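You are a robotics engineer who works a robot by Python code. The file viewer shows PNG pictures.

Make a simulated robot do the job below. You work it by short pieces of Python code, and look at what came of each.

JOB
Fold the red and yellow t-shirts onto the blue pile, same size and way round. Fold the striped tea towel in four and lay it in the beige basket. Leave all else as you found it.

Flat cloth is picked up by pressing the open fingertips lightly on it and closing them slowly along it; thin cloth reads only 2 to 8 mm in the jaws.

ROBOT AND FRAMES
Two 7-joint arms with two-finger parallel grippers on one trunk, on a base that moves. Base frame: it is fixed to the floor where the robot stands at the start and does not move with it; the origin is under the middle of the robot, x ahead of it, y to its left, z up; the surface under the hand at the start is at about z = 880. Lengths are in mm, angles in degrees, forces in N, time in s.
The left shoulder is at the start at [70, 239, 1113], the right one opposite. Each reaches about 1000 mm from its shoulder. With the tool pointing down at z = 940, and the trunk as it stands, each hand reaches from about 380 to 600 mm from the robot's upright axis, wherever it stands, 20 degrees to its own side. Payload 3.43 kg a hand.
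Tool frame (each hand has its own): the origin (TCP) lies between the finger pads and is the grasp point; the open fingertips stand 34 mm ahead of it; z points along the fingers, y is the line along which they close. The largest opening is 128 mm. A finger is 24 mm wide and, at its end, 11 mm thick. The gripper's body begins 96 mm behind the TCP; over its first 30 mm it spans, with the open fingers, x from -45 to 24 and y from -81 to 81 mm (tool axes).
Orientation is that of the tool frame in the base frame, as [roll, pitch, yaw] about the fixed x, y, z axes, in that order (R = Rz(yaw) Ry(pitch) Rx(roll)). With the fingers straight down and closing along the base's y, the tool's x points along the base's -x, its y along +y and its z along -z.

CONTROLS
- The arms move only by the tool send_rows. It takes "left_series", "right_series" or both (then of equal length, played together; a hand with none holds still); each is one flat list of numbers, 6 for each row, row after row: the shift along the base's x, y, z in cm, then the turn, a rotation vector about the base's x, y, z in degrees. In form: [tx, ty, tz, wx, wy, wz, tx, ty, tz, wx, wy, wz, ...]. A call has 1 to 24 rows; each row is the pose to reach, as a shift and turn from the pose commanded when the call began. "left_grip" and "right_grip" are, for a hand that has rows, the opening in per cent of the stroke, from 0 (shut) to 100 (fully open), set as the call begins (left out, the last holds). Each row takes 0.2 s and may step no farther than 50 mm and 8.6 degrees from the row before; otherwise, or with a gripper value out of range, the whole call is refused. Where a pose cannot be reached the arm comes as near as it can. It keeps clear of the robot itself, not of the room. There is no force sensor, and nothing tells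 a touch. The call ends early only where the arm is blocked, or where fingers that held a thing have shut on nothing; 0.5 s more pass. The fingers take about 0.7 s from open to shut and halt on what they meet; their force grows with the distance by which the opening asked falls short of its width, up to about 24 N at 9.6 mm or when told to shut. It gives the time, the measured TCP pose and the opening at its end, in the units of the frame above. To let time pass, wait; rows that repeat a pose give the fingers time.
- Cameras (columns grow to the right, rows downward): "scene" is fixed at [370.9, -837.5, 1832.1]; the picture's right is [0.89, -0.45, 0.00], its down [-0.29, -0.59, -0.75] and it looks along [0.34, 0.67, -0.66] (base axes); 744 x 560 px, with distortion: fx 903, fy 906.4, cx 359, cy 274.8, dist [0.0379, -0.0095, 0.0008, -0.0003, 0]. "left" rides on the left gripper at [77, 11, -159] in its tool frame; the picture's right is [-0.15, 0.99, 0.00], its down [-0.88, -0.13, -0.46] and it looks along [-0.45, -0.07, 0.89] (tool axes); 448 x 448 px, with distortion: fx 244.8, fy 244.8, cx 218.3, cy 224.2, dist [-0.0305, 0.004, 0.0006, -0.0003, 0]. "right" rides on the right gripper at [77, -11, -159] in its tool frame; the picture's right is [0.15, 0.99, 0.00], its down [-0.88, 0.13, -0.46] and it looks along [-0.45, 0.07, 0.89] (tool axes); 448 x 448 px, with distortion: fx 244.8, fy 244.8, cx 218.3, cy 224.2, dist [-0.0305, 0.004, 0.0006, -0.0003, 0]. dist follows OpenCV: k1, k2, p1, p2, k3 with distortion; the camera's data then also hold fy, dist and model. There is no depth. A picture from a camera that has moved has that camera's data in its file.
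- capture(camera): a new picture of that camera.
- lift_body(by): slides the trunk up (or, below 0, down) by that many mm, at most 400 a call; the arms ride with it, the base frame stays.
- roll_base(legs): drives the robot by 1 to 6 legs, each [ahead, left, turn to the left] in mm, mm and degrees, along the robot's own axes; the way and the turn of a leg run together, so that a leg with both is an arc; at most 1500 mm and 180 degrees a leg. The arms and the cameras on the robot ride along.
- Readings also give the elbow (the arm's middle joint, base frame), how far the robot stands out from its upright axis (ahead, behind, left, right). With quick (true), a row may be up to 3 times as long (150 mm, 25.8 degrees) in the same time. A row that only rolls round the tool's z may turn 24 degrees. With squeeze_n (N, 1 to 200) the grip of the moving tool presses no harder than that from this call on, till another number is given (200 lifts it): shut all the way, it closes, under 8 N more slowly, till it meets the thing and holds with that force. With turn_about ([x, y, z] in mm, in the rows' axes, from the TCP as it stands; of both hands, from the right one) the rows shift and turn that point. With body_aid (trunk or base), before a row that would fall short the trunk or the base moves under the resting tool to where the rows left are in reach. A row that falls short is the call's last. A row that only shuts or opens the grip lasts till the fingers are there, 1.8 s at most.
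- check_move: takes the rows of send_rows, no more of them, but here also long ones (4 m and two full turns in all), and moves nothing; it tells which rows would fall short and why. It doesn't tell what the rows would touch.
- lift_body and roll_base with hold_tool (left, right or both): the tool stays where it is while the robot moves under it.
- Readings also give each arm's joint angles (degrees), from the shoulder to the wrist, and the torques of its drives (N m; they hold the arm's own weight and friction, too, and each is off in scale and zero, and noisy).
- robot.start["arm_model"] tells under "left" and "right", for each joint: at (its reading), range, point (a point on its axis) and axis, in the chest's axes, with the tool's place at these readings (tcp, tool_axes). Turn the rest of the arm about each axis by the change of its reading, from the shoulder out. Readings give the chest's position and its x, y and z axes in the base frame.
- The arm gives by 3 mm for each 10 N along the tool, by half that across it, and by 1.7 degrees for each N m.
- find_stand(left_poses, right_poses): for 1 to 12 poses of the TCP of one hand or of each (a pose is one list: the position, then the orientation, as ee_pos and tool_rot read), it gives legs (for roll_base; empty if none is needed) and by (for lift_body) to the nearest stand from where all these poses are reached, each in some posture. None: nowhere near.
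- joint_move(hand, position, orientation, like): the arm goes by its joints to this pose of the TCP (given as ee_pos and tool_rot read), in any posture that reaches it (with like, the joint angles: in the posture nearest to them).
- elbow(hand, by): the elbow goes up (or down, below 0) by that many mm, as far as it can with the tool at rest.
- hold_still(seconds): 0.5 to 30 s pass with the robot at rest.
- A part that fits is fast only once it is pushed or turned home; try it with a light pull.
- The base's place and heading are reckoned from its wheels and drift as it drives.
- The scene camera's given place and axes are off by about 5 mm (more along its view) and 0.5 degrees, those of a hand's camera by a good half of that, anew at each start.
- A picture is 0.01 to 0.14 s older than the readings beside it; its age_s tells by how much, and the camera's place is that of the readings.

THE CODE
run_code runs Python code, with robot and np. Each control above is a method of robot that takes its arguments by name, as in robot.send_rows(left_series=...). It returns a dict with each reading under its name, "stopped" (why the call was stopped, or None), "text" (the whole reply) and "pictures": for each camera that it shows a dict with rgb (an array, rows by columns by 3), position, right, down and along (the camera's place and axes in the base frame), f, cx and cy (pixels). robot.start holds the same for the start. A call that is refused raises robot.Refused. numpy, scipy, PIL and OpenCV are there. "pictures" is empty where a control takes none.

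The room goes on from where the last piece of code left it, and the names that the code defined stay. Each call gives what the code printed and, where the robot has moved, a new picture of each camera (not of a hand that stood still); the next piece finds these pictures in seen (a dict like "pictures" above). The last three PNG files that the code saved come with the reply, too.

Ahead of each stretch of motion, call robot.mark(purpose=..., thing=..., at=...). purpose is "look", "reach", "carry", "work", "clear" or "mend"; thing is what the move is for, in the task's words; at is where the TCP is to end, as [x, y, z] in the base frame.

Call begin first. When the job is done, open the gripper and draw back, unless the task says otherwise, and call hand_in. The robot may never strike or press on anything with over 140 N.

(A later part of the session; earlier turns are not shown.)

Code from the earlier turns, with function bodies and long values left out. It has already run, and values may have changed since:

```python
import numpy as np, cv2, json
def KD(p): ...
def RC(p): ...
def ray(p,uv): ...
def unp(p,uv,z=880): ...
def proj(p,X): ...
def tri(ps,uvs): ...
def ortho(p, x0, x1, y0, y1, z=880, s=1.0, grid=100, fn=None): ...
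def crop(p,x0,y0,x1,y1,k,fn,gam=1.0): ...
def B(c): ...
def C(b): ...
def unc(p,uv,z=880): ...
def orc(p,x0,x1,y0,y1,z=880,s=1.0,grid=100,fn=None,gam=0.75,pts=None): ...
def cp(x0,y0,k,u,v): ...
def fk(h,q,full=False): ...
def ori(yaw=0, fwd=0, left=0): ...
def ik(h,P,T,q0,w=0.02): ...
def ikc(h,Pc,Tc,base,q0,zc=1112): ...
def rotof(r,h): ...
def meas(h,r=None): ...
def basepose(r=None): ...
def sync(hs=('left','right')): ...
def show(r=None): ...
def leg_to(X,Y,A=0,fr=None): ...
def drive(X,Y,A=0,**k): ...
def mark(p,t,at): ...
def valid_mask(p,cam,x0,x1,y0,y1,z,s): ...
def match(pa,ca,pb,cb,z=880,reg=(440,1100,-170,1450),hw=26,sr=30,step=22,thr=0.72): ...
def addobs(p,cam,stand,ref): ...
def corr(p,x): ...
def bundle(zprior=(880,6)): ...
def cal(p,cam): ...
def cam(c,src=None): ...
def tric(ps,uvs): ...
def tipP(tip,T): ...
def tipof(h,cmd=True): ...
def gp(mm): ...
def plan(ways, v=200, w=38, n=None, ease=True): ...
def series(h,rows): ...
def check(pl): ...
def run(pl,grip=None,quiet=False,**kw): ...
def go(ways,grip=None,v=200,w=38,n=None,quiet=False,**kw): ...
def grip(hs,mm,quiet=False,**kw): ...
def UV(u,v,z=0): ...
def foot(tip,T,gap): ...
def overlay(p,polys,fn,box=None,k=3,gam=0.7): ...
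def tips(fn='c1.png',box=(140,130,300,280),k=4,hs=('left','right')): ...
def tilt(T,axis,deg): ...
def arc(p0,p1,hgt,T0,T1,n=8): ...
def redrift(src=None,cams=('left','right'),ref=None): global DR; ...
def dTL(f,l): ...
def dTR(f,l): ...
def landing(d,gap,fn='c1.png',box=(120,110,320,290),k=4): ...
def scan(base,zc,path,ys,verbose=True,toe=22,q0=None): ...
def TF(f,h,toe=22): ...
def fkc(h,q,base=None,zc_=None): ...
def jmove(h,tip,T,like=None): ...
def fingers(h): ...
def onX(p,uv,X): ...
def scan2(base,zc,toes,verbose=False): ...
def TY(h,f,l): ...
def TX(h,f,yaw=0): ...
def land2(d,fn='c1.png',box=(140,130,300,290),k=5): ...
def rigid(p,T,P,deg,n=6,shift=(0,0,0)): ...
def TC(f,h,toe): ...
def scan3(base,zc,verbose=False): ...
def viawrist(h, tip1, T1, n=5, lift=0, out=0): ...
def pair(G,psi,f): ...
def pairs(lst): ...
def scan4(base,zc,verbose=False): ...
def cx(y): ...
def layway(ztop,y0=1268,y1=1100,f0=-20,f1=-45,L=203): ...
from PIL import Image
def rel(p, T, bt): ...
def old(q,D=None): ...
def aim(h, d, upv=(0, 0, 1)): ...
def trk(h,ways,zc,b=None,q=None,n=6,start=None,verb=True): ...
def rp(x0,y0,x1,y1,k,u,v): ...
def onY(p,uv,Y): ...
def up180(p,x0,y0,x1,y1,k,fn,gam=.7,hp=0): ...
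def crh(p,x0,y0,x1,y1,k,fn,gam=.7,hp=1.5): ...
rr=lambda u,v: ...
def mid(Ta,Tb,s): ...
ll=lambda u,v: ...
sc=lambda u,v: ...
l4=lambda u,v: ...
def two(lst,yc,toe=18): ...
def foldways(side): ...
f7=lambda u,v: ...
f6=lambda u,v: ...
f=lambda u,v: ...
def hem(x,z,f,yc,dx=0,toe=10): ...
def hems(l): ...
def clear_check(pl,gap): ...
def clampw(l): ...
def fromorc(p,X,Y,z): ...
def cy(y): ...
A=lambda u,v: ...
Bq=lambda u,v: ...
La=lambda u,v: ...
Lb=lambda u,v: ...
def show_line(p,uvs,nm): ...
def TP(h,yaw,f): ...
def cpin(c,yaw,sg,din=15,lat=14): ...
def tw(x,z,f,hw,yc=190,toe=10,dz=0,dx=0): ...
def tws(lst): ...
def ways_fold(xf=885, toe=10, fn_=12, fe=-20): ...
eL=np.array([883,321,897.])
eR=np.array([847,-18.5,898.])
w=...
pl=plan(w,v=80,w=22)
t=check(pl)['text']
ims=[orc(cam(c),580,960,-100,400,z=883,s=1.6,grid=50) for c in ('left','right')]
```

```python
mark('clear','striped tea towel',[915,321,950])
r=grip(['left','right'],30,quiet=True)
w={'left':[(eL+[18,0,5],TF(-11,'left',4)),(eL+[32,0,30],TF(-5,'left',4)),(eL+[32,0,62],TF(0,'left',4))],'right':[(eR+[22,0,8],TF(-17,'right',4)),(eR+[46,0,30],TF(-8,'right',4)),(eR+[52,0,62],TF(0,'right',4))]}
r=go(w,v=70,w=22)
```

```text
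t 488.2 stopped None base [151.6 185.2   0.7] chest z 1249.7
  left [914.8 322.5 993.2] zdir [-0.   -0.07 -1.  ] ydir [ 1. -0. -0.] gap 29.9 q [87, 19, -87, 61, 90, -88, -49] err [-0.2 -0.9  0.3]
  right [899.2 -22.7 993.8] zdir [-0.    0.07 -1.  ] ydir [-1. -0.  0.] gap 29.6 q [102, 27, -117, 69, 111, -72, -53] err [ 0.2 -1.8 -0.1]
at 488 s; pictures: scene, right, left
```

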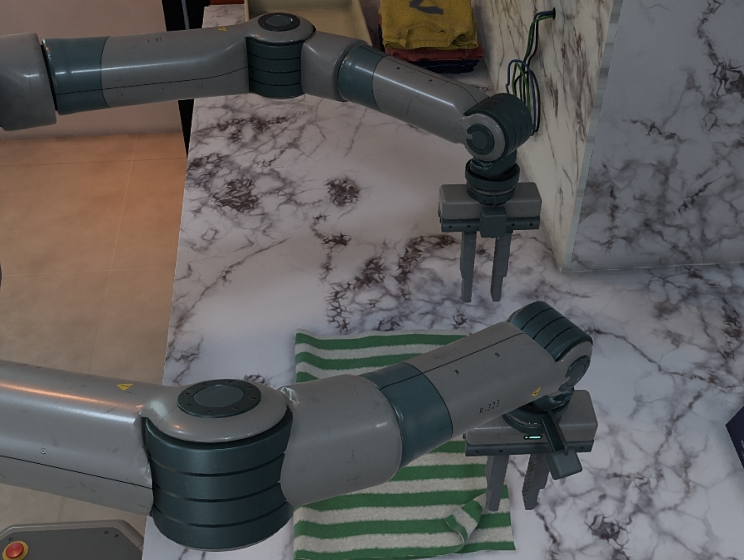

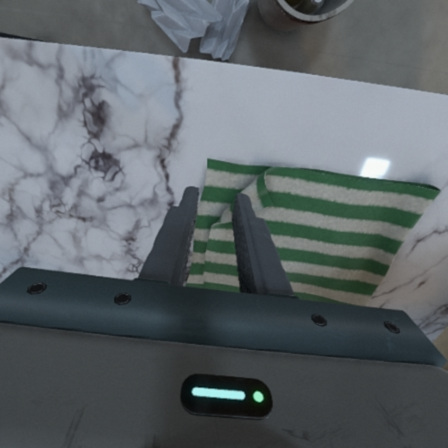

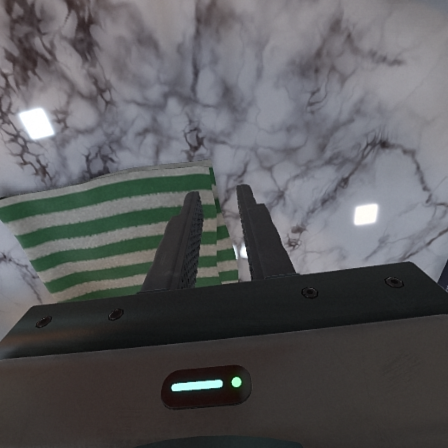

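```python
H18={k:seen[k] for k in seen}
crh(cam('right'),170,140,320,270,7,'c1.png',hp=.6)
crh(cam('scene'),420,470,530,560,9,'c2.png',hp=.6)
ims=[orc(cam(c),780,940,-60,120,z=883,s=5,grid=20) for c in ('scene','right')]
Image.fromarray(np.hstack(ims)).save('c3.png')
```

```text
at 488 s; pictures: c1.png, c2.png, c3.png
```

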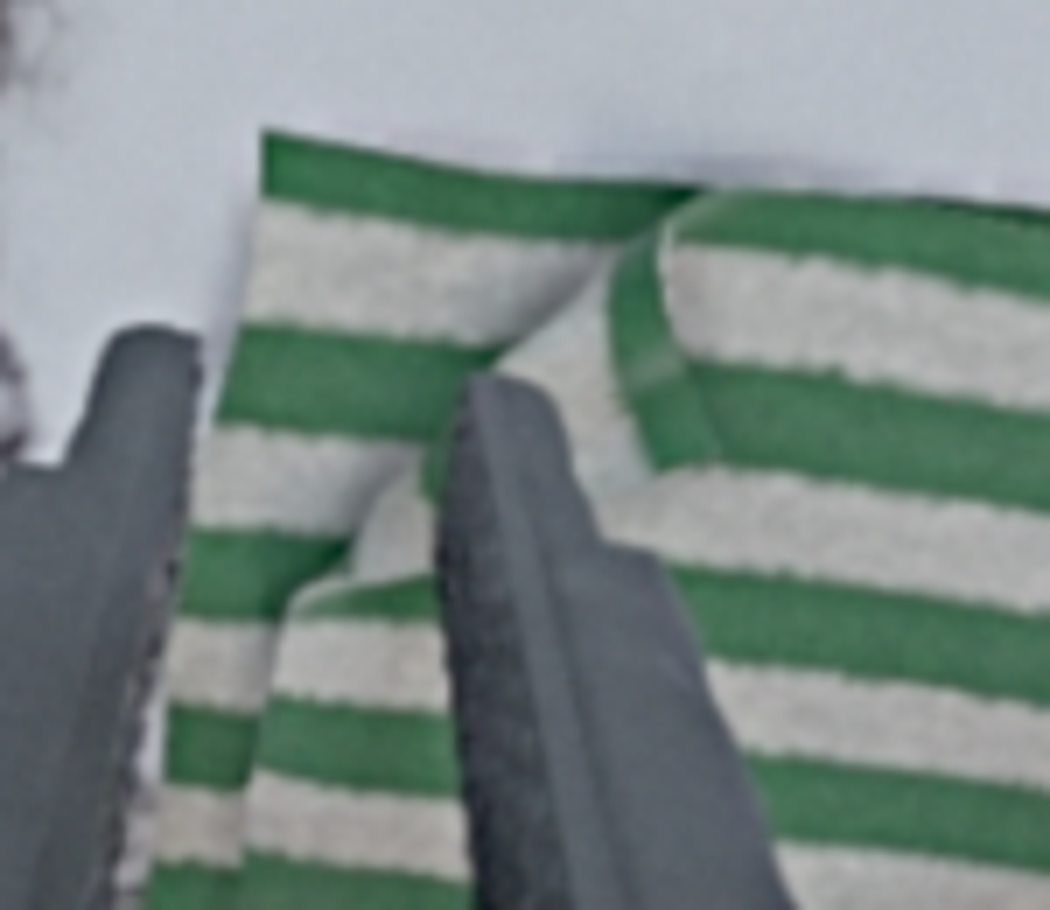

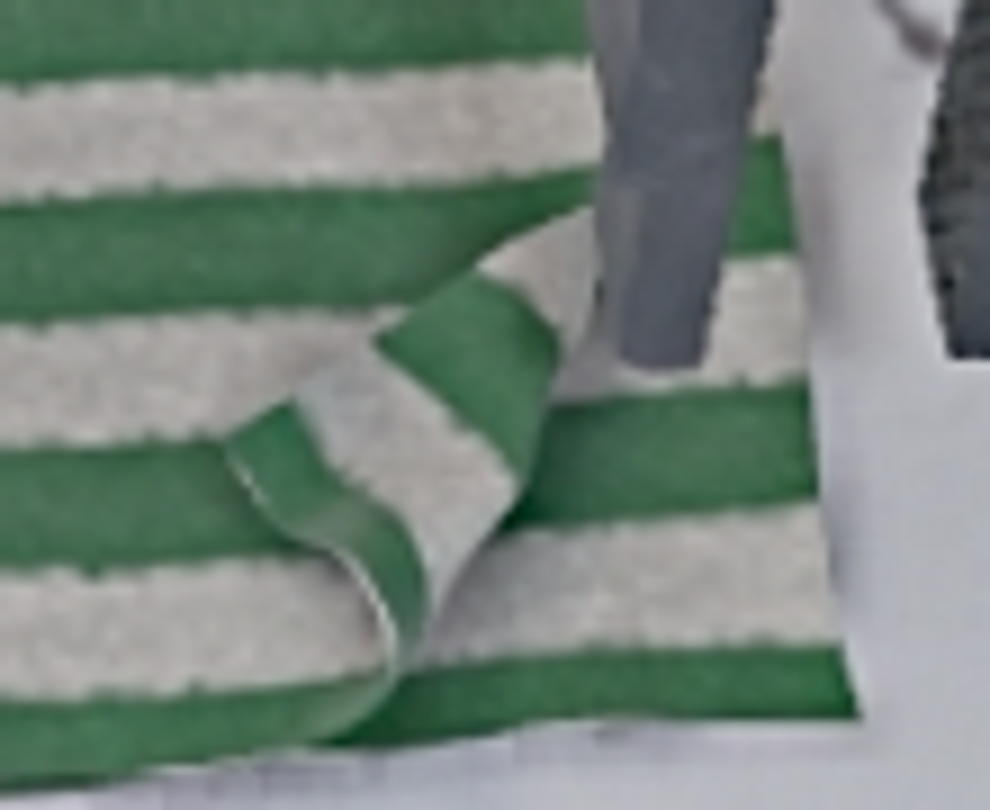

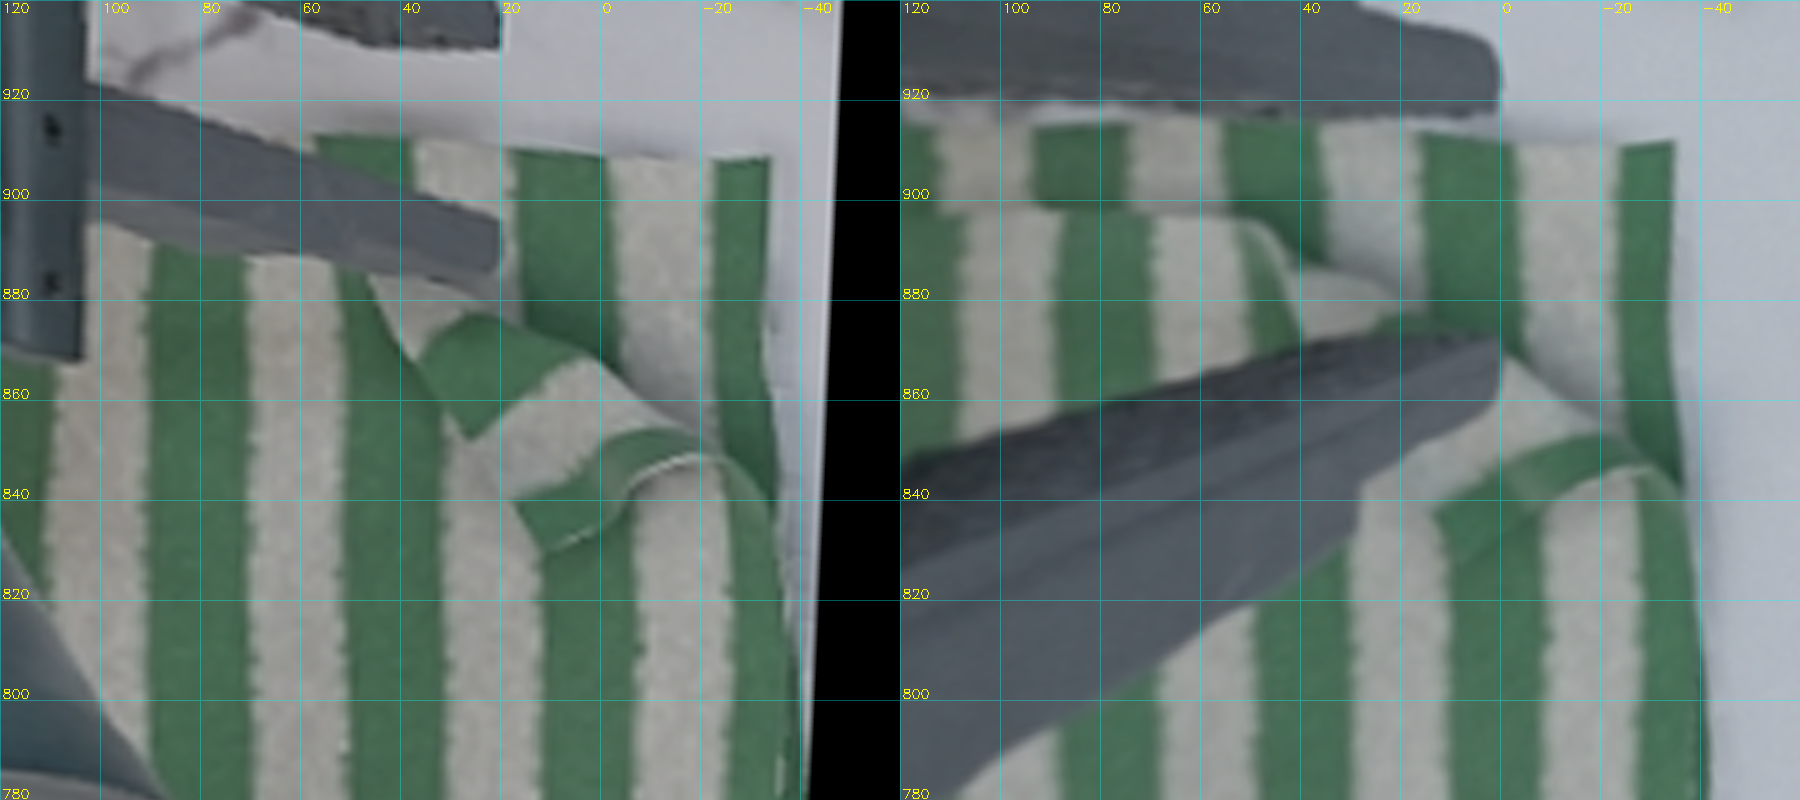

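```python
def TZ(yaw,f=0,l=0): return tilt(tilt(ori(yaw),[0,1,0],-f),[1,0,0],l)
TS=TZ(90-22,0,0)
wr=[(np.array([840,8,935.]),TZ(90-12)),(np.array([808,17,900.]),TS),(np.array([812,15,887.5]),TS),(np.array([865,-14,887.]),TS),(np.array([918,-42,887.5]),TS),(np.array([922,-40,935.]),TZ(55))]
wl=[(np.array([912,312,965.]),TZ(-76)),(np.array([908,300,970.]),TZ(-62)),(np.array([907,296,972.]),TZ(-58)),(np.array([904,280,975.]),TZ(-40)),(np.array([902,264,978.]),TZ(-22)),(np.array([900,250,980.]),TZ(-8))]
pl=plan({'left':wl,'right':wr},v=[120,90,60,80,80,90],w=40); t=check(pl)['text']; print(len(pl['left']))
mark('mend','striped tea towel',[918,-42,887])
if 'every row' in t: r=run(pl,grip={'left':66,'right':26})
```

```text
every row is in reach
17
t 492.1 stopped None base [151.6 185.2   0.7] chest z 1250.1
  left [ 900.6  248.3 1013.7] zdir [-0. -0. -1.] ydir [ 0.14  0.99 -0.  ] gap 65.9 q [90, 11, -89, 60, 89, -91, 40] err [ 0.6 -1.7 -0.3]
  right [922.3 -41.9 968.8] zdir [-0.  0. -1.] ydir [-0.82  0.57  0.  ] gap 25.6 q [100, 23, -122, 61, 113, -71, -22] err [ 0.3 -1.9 -0.2]
at 492 s; pictures: scene, right, left
```

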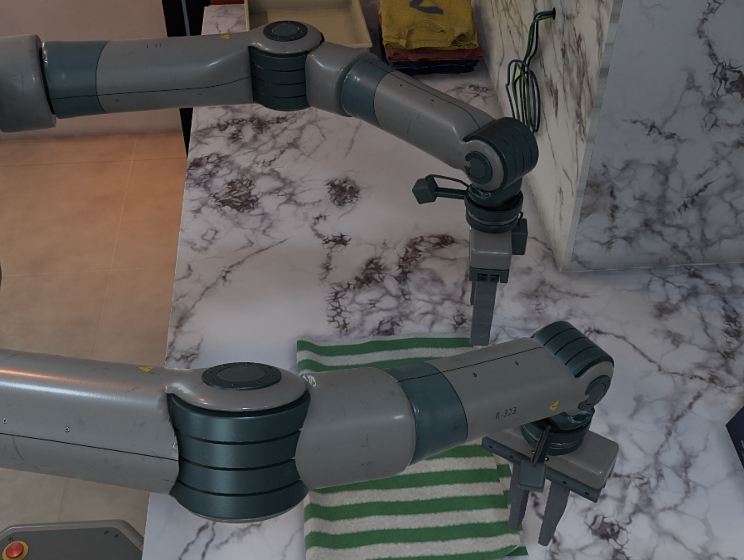

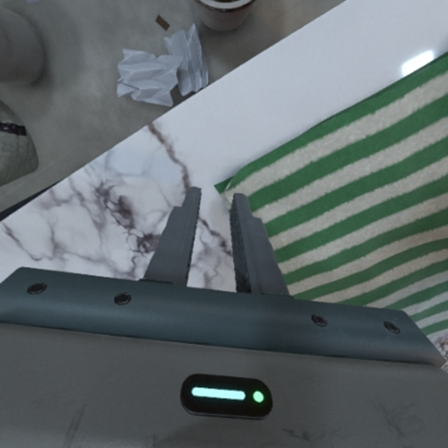

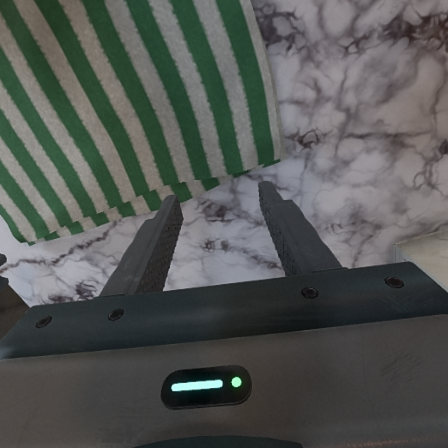

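```python
H19={k:seen[k] for k in seen}
ims=[orc(cam(c),590,960,-80,370,z=883,s=1.9,grid=50) for c in ('left','right')]
Image.fromarray(np.hstack(ims)).save('c1.png')
orc(cam('scene'),590,960,-80,370,z=883,s=1.9,grid=50,fn='c2.png')
crh(cam('left'),0,130,300,260,5,'c3.png',hp=.6)
```

```text
at 492 s; pictures: c1.png, c2.png, c3.png
```

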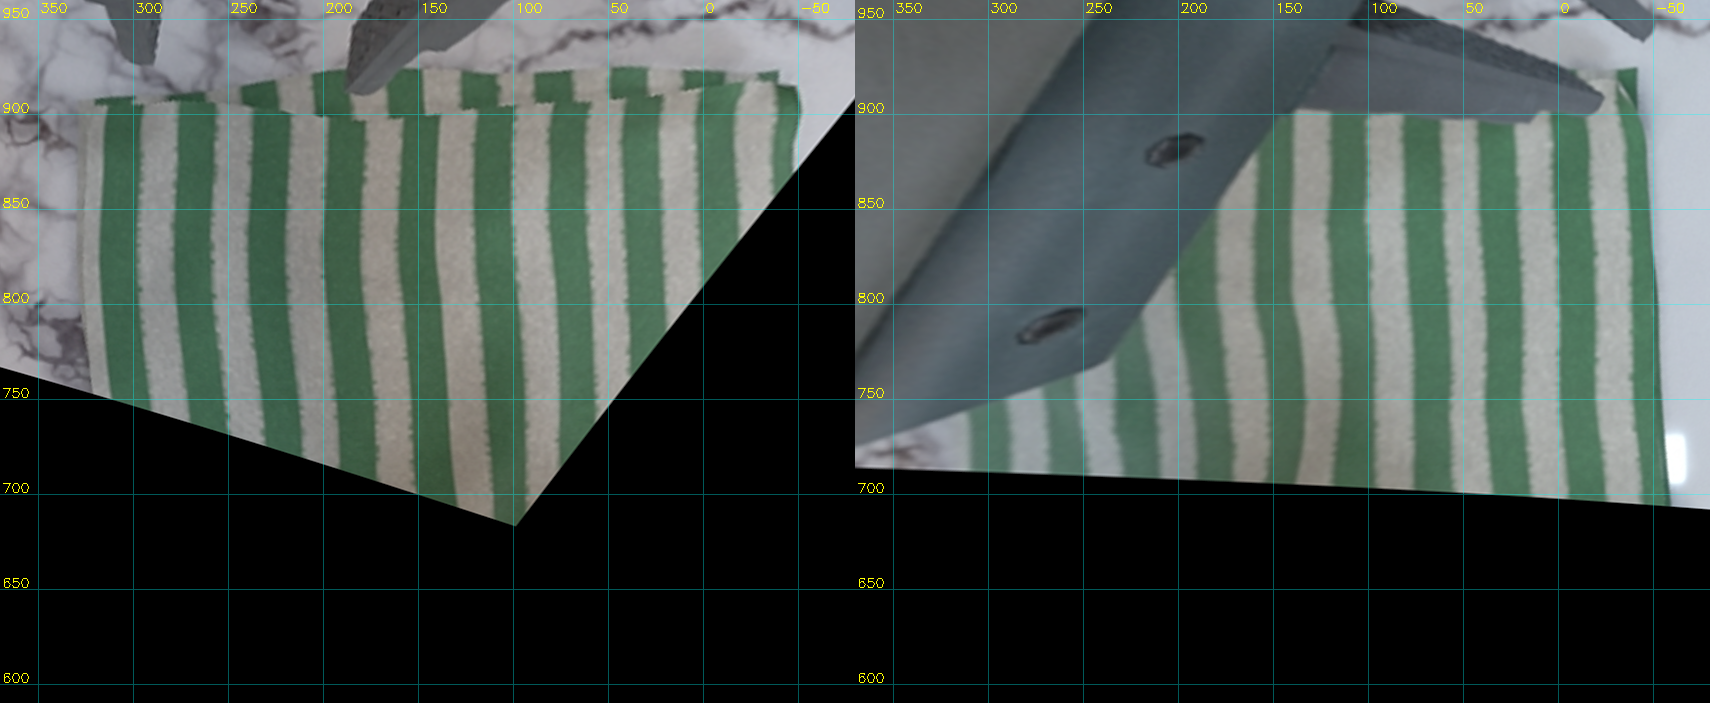

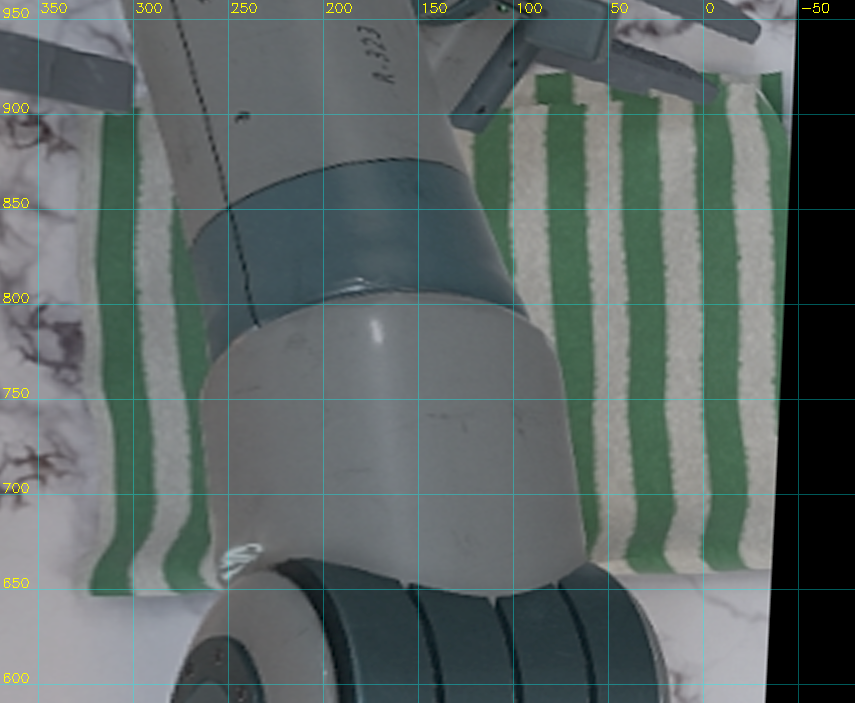

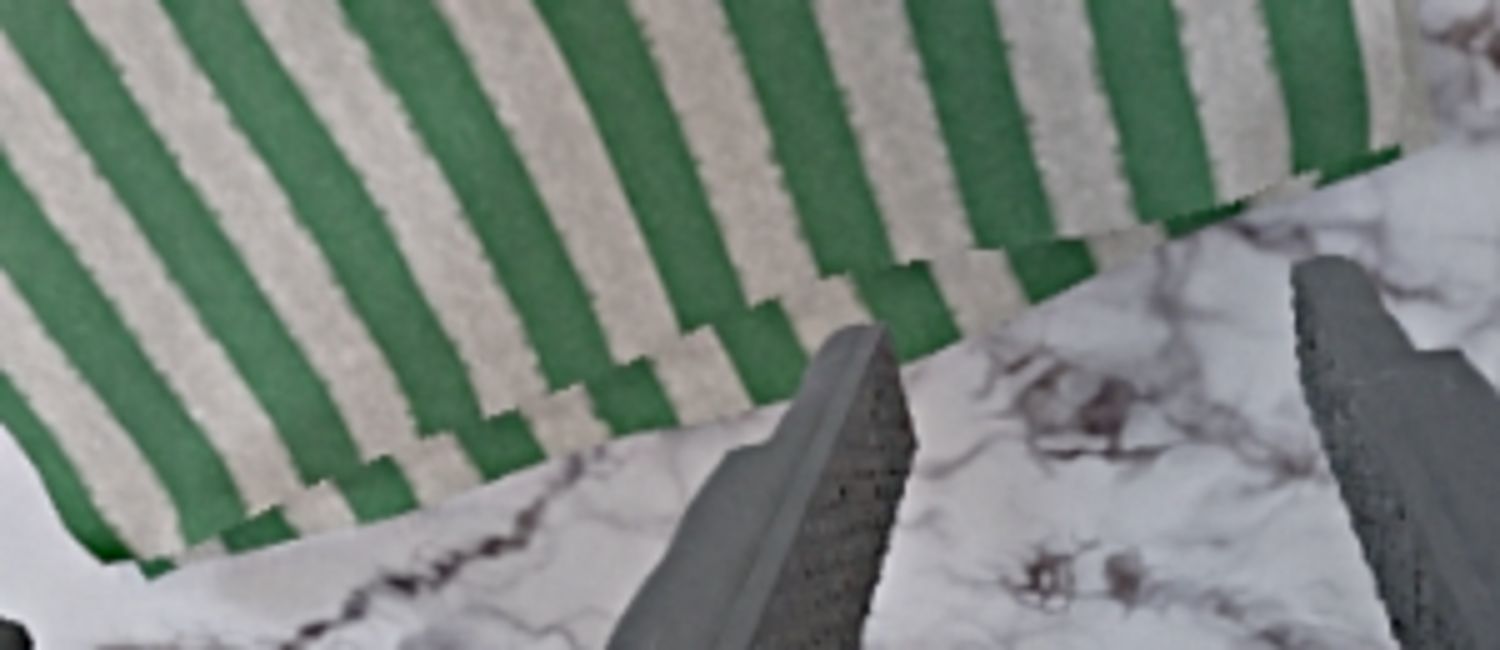

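```python
gL=np.array([895,142,880.8]); TL_=TZ(3,-7); gR=np.array([670,131,880.6]); TR_=TZ(3,0)
w={'left':[(np.array([898,215,965.]),TZ(-3,-2)),(np.array([897,170,940.]),TZ(1,-5)),(gL+[0,0,30],TL_)],
   'right':[(np.array([810,-10,955.]),TZ(35)),(np.array([700,70,950.]),TZ(12)),(gR+[0,0,36],TR_)]}
for h in w:
    q,e=trk(h,w[h],1250); print('worst',round(e,1))
pl=plan(w,v=190,w=40); t=check(pl)['text']; print(len(pl['left']))
mark('reach','striped tea towel',gL)
if 'every row' in t: r=run(pl,grip=66)
```

```text
left [898. 215. 965.] [ 88.   5. -89.  51.  90. -91.  43.] 0.0 0.0 elbow [ 649.  433. 1238.]
left [897. 170. 940.] [ 86.  -5. -89.  36.  90. -92.  41.] 0.0 0.0 elbow [ 643.  363. 1224.]
left [895. 142. 911.] [ 84. -16. -90.  16.  90. -91.  33.] 0.0 0.0 elbow [ 623.  285. 1209.]
worst 0.0
right [810. -10. 955.] [ 110.   29. -127.   91.  109.  -64.   17.] 0.0 0.0 elbow [ 598. -233. 1364.]
right [700.  70. 950.] [ 115.   23. -131.  111.  104.  -55.   64.] 0.0 0.0 elbow [ 600. -194. 1405.]
right [670. 131. 917.] [ 113.   15. -131.  112.  101.  -51.   84.] 0.0 0.0 elbow [ 622. -131. 1395.]
worst 0.0
every row is in reach
9
t 494.8 stopped None base [151.6 185.2   0.7] chest z 1250.0
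  left [901.5 139.5 944. ] zdir [-0.13 -0.   -0.99] ydir [-0.05  1.    0.01] gap 65.9 q [84, -12, -89, 23, 90, -91, 37] err [ 2.3 -2.5 -0.5]
  right [670.  129.1 950.8] zdir [ 0. -0. -1.] ydir [-0.05  1.   -0.  ] gap 65.6 q [110, 17, -126, 114, 98, -56, 86] err [-0.  -1.9  0.2]
at 495 s; pictures: scene, right, left
```

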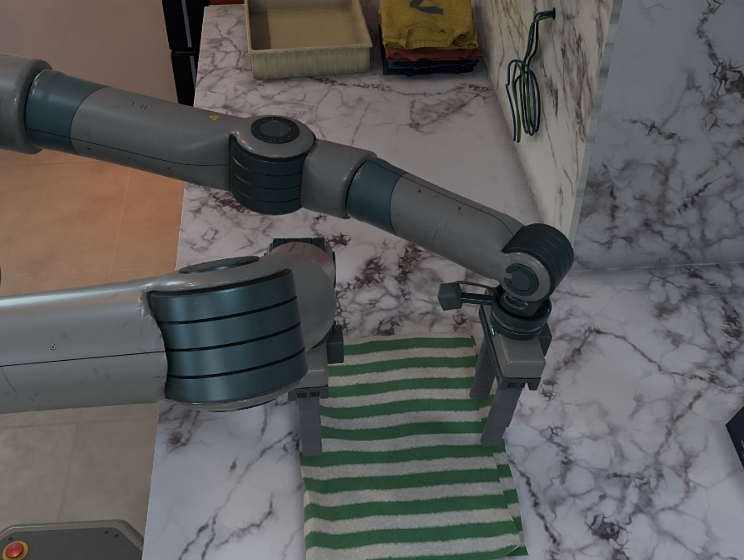

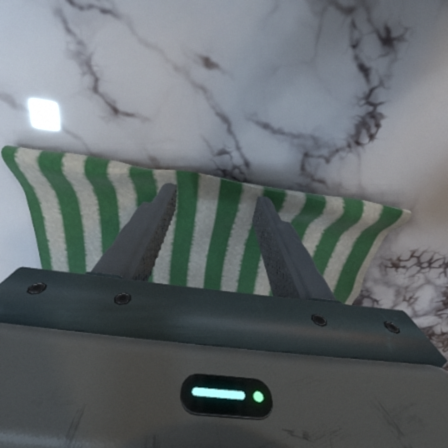

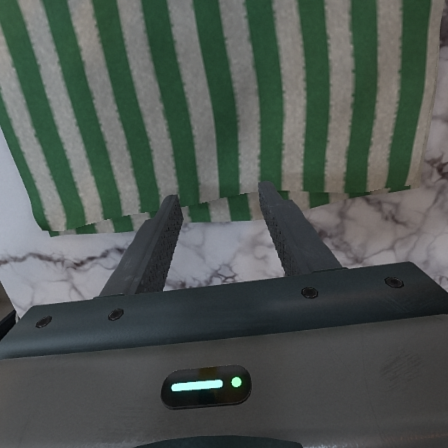

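```python
land2({'left':(gL+[0,0,2],TL_,66),'right':(gR+[0,0,2],TR_,66)},box=(120,110,320,280),k=4)
ims=[orc(cam('left'),820,950,60,220,z=882.5,s=5,grid=20),orc(cam('right'),610,740,50,210,z=884,s=5,grid=20)]
Image.fromarray(np.hstack(ims)).save('c2.png')
```

```text
at 495 s; pictures: c1.png, c2.png
```

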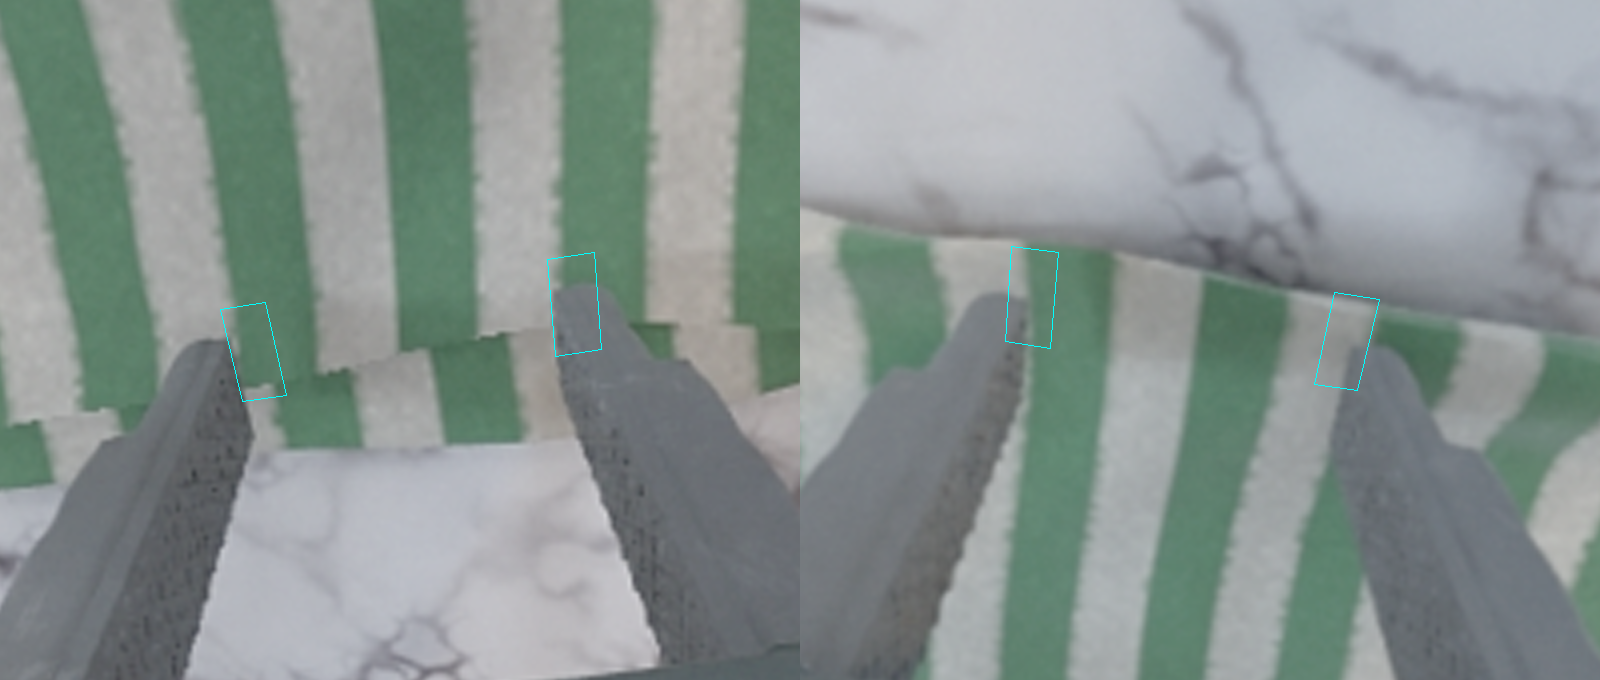

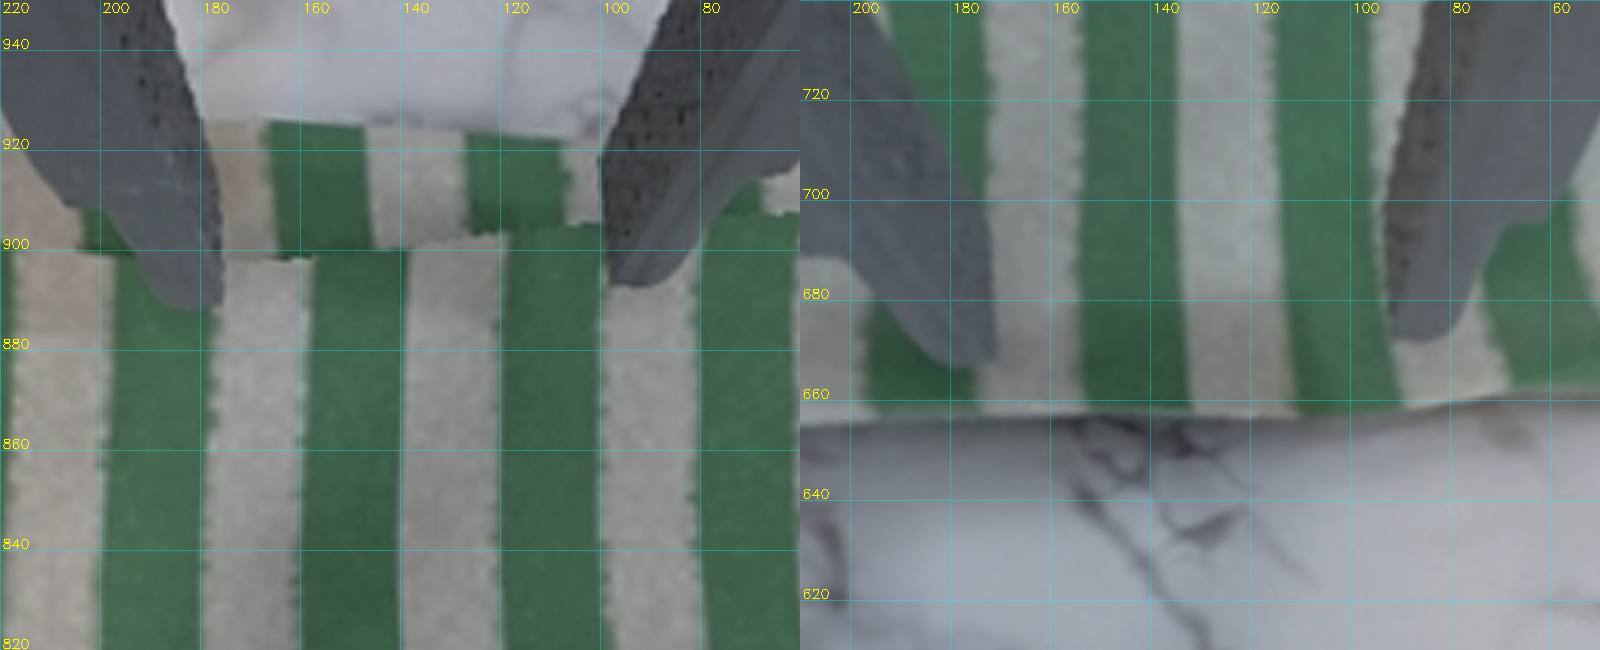

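```python
gL=np.array([896.5,145,880.6]); TL_=TZ(2,-6); gR=np.array([669,135,880.4]); TR_=TZ(2,0)
pl=plan({'left':[(gL+[0,0,10],TL_),(gL,TL_)],'right':[(gR+[0,0,12],TR_),(gR,TR_)]},n=5); t=check(pl)['text']
if 'every row' in t:
    r=run(pl); print(r['left_joint torques'],r['right_joint torques'])
    r=grip(['left','right'],36,squeeze_n=7)
    ims=[]
    for c in ('left','right'):
        p=robot.capture(camera=c)['pictures'][c]; ims.append(np.array(Image.fromarray(p['rgb'][110:290,130:310]).resize((900,900),Image.BICUBIC)))
    Image.fromarray((255*(np.hstack(ims)/255.)**.7).astype(np.uint8)).save('c1.png')
```

```text
every row is in reach
t 496.1 stopped None base [151.6 185.2   0.7] chest z 1250.9
  left [901.9 142.3 916.7] zdir [-0.1  -0.   -0.99] ydir [-0.04  1.    0.  ] gap 65.9 q [82, -11, -89, 25, 88, -88, 38] err [ 1.8 -2.7  2.3]
  right [668.9 133.7 915.9] zdir [-0. -0. -1.] ydir [-0.04  1.   -0.  ] gap 65.6 q [106, 16, -126, 112, 93, -55, 88] err [-0.1 -1.3  1.5]
[25.44, -0.51, 2.53, 1.43, -0.05, -0.08, -0.11] [24.98, 0.93, 7.79, 0.86, -0.18, -0.17, -0.18]
t 498.7 stopped None base [151.6 185.2   0.7] chest z 1250.7
  left [901.9 141.6 916.6] zdir [-0.1   0.   -0.99] ydir [-0.03  1.    0.  ] gap 34.9 q [82, -12, -89, 24, 88, -88, 37] err [ 1.9 -3.4  2.2]
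  right [668.8 133.1 916. ] zdir [-0.  0. -1.] ydir [-0.03  1.    0.  ] gap 34.3 q [106, 16, -126, 112, 93, -55, 89] err [-0.2 -1.9  1.6]
at 499 s; pictures: scene, right, left, c1.png
```

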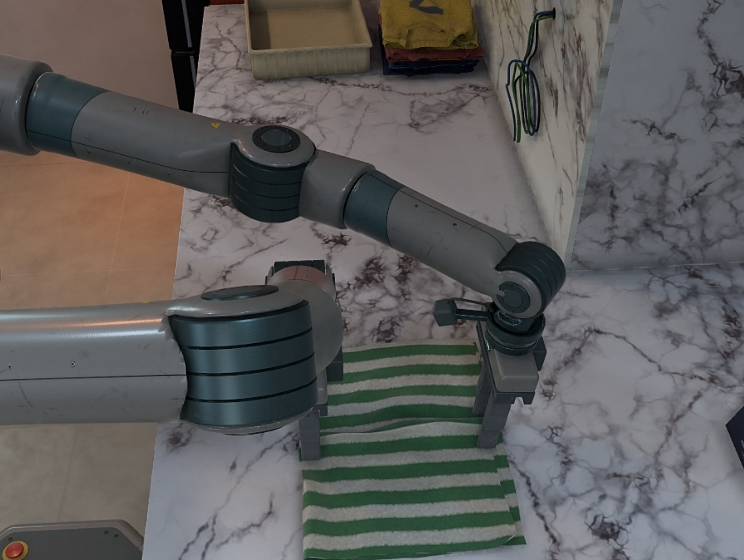

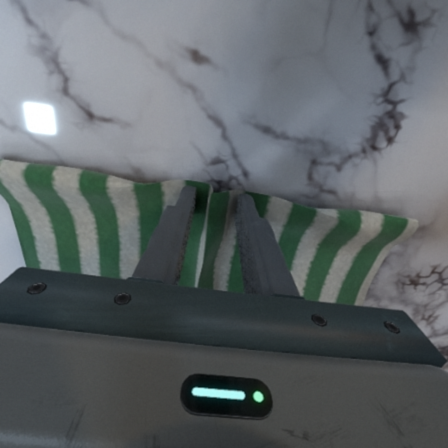

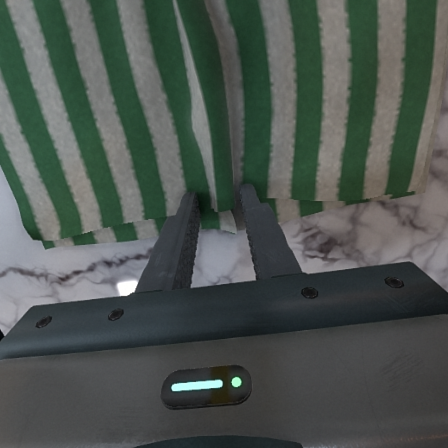

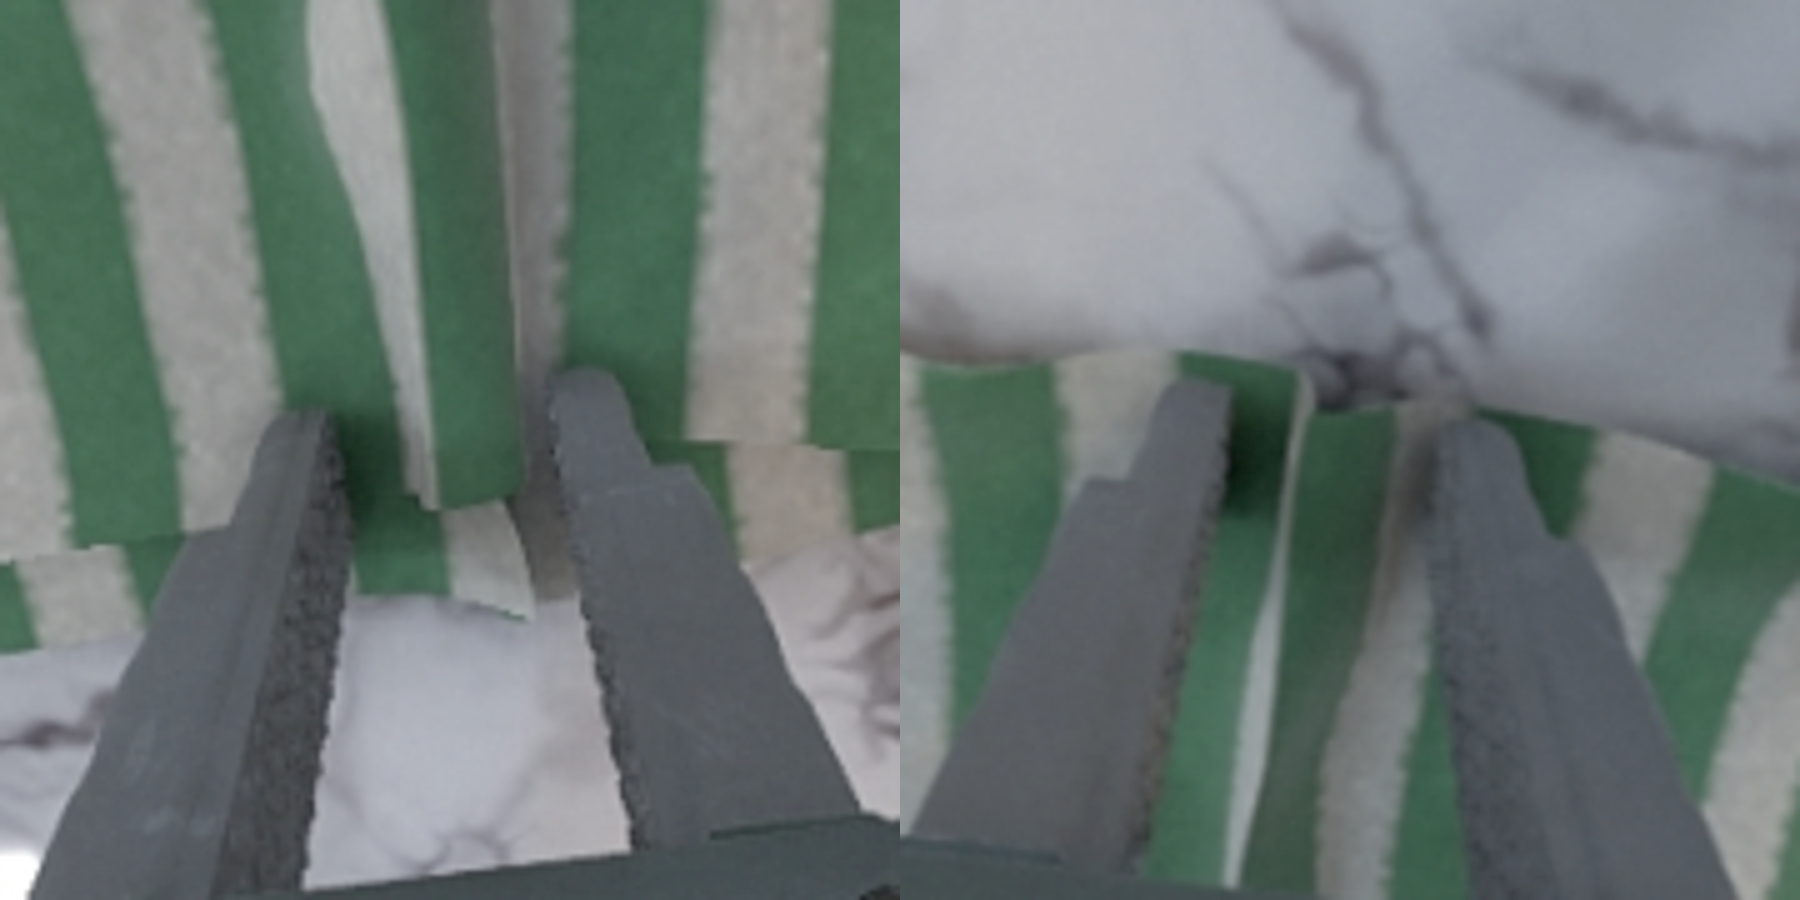

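```python
r=grip(['left','right'],0,squeeze_n=16)
mark('work','striped tea towel',[780,150,1130])
r=go({'left':[(gL+[0,0,4],TL_),(gL+[-1,-1,40],TZ(2,-2))],'right':[(gR+[0,0,4],TR_),(gR+[0,0,40],TR_)]},n=6,grip=0,squeeze_n=200)
ims=[]
for c in ('left','right'):
    p=robot.capture(camera=c)['pictures'][c]; ims.append(np.array(Image.fromarray(p['rgb'][110:290,130:310]).resize((900,900),Image.BICUBIC)))
Image.fromarray((255*(np.hstack(ims)/255.)**.7).astype(np.uint8)).save('c1.png')
```

```text
t 500.5 stopped None base [151.6 185.2   0.7] chest z 1250.7
  left [901.1 142.6 916.6] zdir [-0.1   0.   -0.99] ydir [-0.03  1.    0.01] gap 11.4 q [82, -11, -89, 25, 88, -89, 38] err [ 1.  -2.4  2.2]
  right [669.4 133.7 916. ] zdir [ 0.01  0.   -1.  ] ydir [-0.03  1.    0.  ] gap 3.2 q [106, 16, -126, 112, 92, -55, 89] err [ 0.4 -1.3  1.6]
t 503.0 stopped None base [151.6 185.2   0.7] chest z 1250.7
  left [897.  143.1 954.5] zdir [-0.04  0.   -1.  ] ydir [-0.03  1.    0.01] gap 3.6 q [84, -4, -88, 42, 86, -89, 48] err [ 0.3 -0.9 -0.1]
  right [669.  133.4 954.6] zdir [ 0.  0. -1.] ydir [-0.03  1.    0.  ] gap 3.2 q [109, 17, -124, 114, 97, -58, 88] err [ 0.  -1.6  0.2]
at 503 s; pictures: scene, right, left, c1.png
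```

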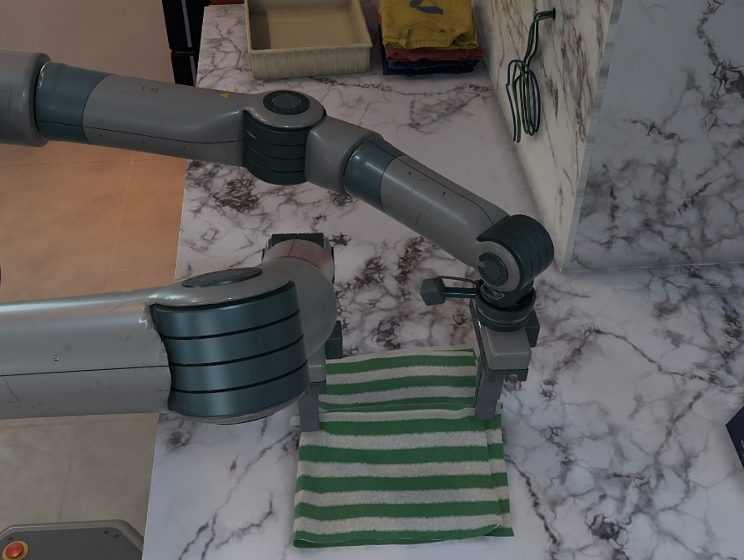

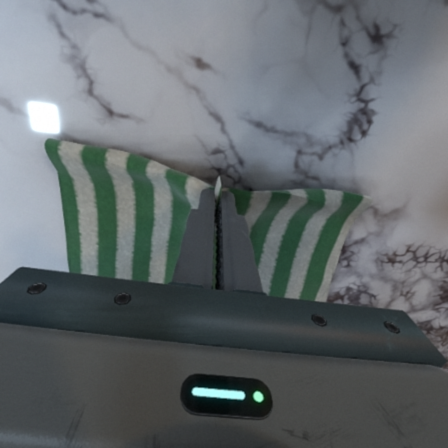

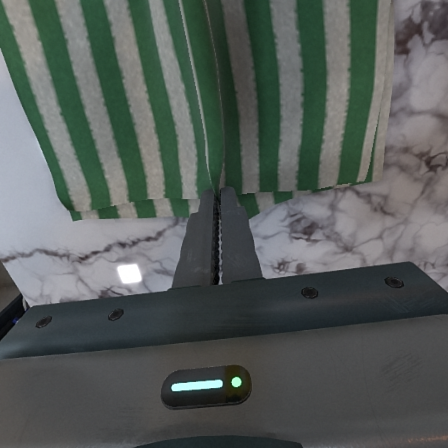

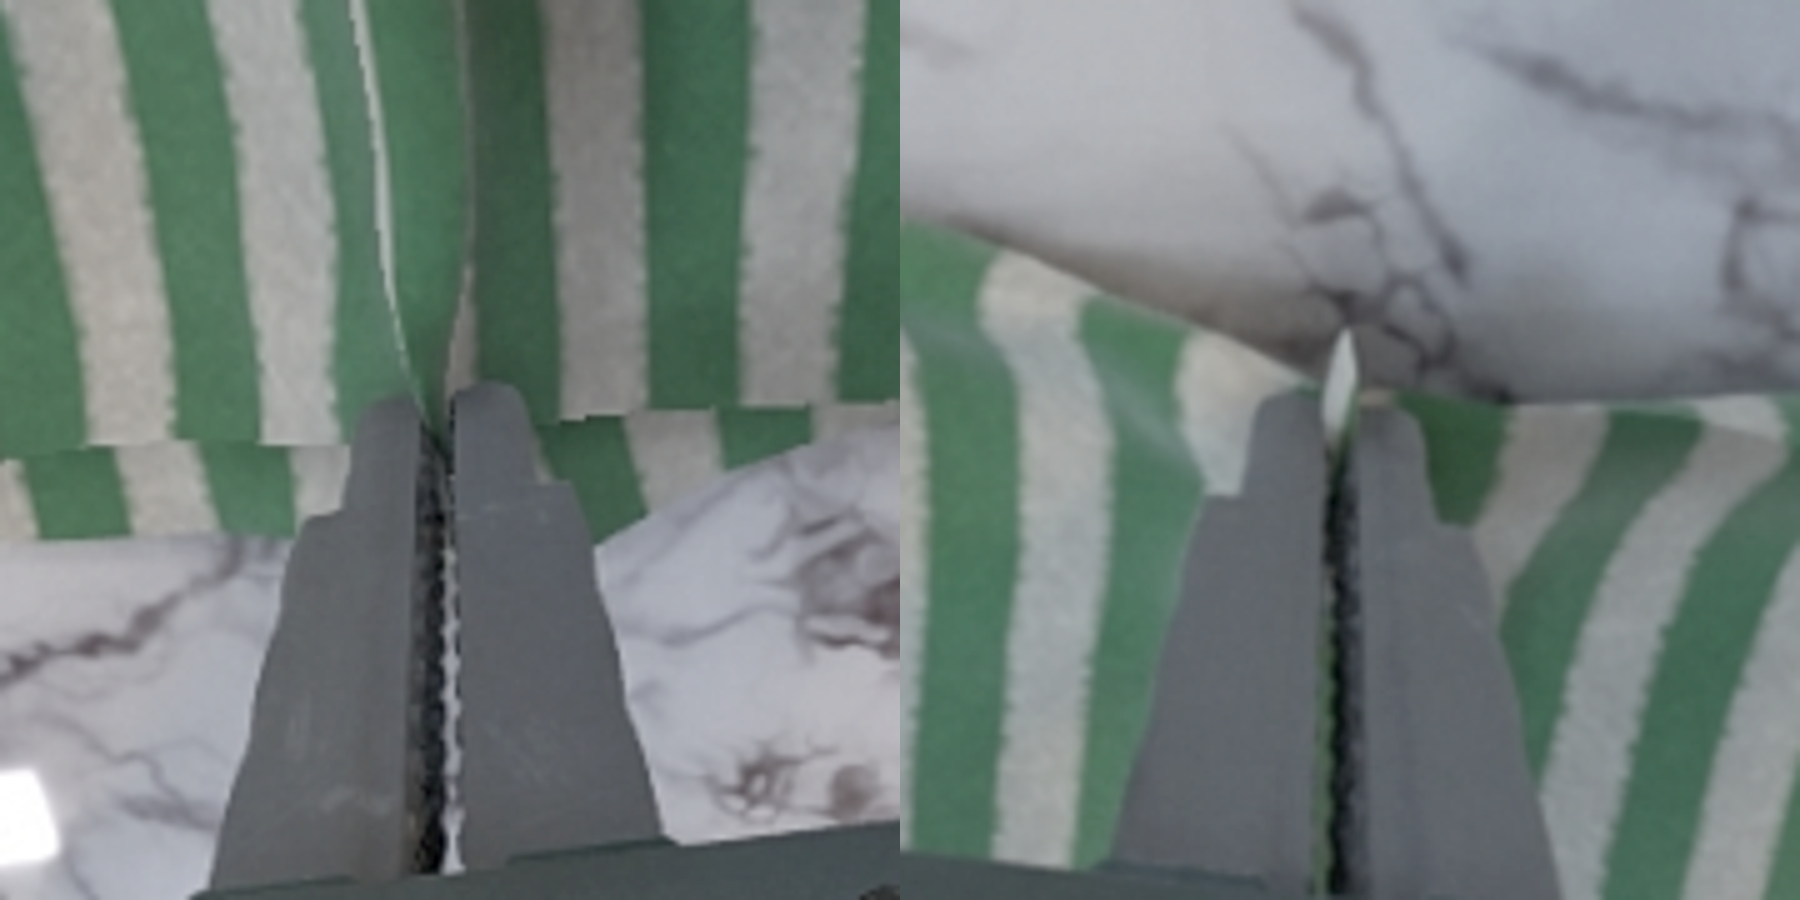

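```python
ps=cam('scene')
crh(ps,150,0,400,100,6,'c1.png',hp=.6,gam=.6)
for uv in [(162,2),(175,84),(196,84),(190,5)]:
    print(uv,[onY(ps,uv,Y).round(0).tolist() for Y in (1450,1500,1600)], unc(ps,uv,0).round(0))
for nm,uv,z in [('rim near-left',(249,52),947),('rim near-right',(372,45),947),('foot l',(254,80),880),('foot r',(369,72),880)]:
    print(nm,unc(ps,uv,z).round(0))
found=[]
for nm in ['P0','P1']+['H%d'%i for i in range(1,20)]:
    d=globals()[nm]
    for c in ('left','right'):
        if c in d and isinstance(d[c],dict) and 'rgb' in d[c]:
            p=cal(d[c],c); X=B(np.array([[674,1265,900.],[480,1459,950]]))
            dep=(X-p['position'])@p['along']; u=proj(p,X)
            for k in (0,1):
                if dep[k]>0 and 0<u[k,0]<448 and 0<u[k,1]<270: print(nm,c,k,u[k].round(0),round(dep[k]),C(p['position']).round(0))
```

```text
(162, 2) [[316.0, 1450.0, 894.0], [307.0, 1500.0, 871.0], [288.0, 1600.0, 825.0]] [ -54. 3405.    0.]
(175, 84) [[315.0, 1450.0, 675.0], [306.0, 1500.0, 647.0], [287.0, 1600.0, 591.0]] [  88. 2650.    0.]
(196, 84) [[368.0, 1450.0, 674.0], [360.0, 1500.0, 646.0], [344.0, 1600.0, 589.0]] [ 172. 2646.    0.]
(190, 5) [[381.0, 1450.0, 885.0], [373.0, 1500.0, 862.0], [358.0, 1600.0, 815.0]] [  79. 3367.    0.]
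rim near-left [ 545. 1090.  947.]
rim near-right [ 799. 1106.  947.]
foot l [ 549. 1095.  880.]
foot r [ 793. 1115.  880.]
H1 right 0 [278. 180.] 1376 [ 584. -134. 1221.]
H1 right 1 [310. 198.] 1508 [ 584. -134. 1221.]
H2 right 0 [344. 100.] 1077 [ 553.   18. 1366.]
H2 right 1 [387. 125.] 1163 [ 553.   18. 1366.]
H3 right 0 [262. 145.] 1262 [ 689.  100. 1577.]
H3 right 1 [293. 172.] 1415 [ 689.  100. 1577.]
H4 right 0 [262. 145.] 1263 [ 688.  100. 1577.]
H4 right 1 [293. 172.] 1415 [ 688.  100. 1577.]
at 503 s; pictures: c1.png
```

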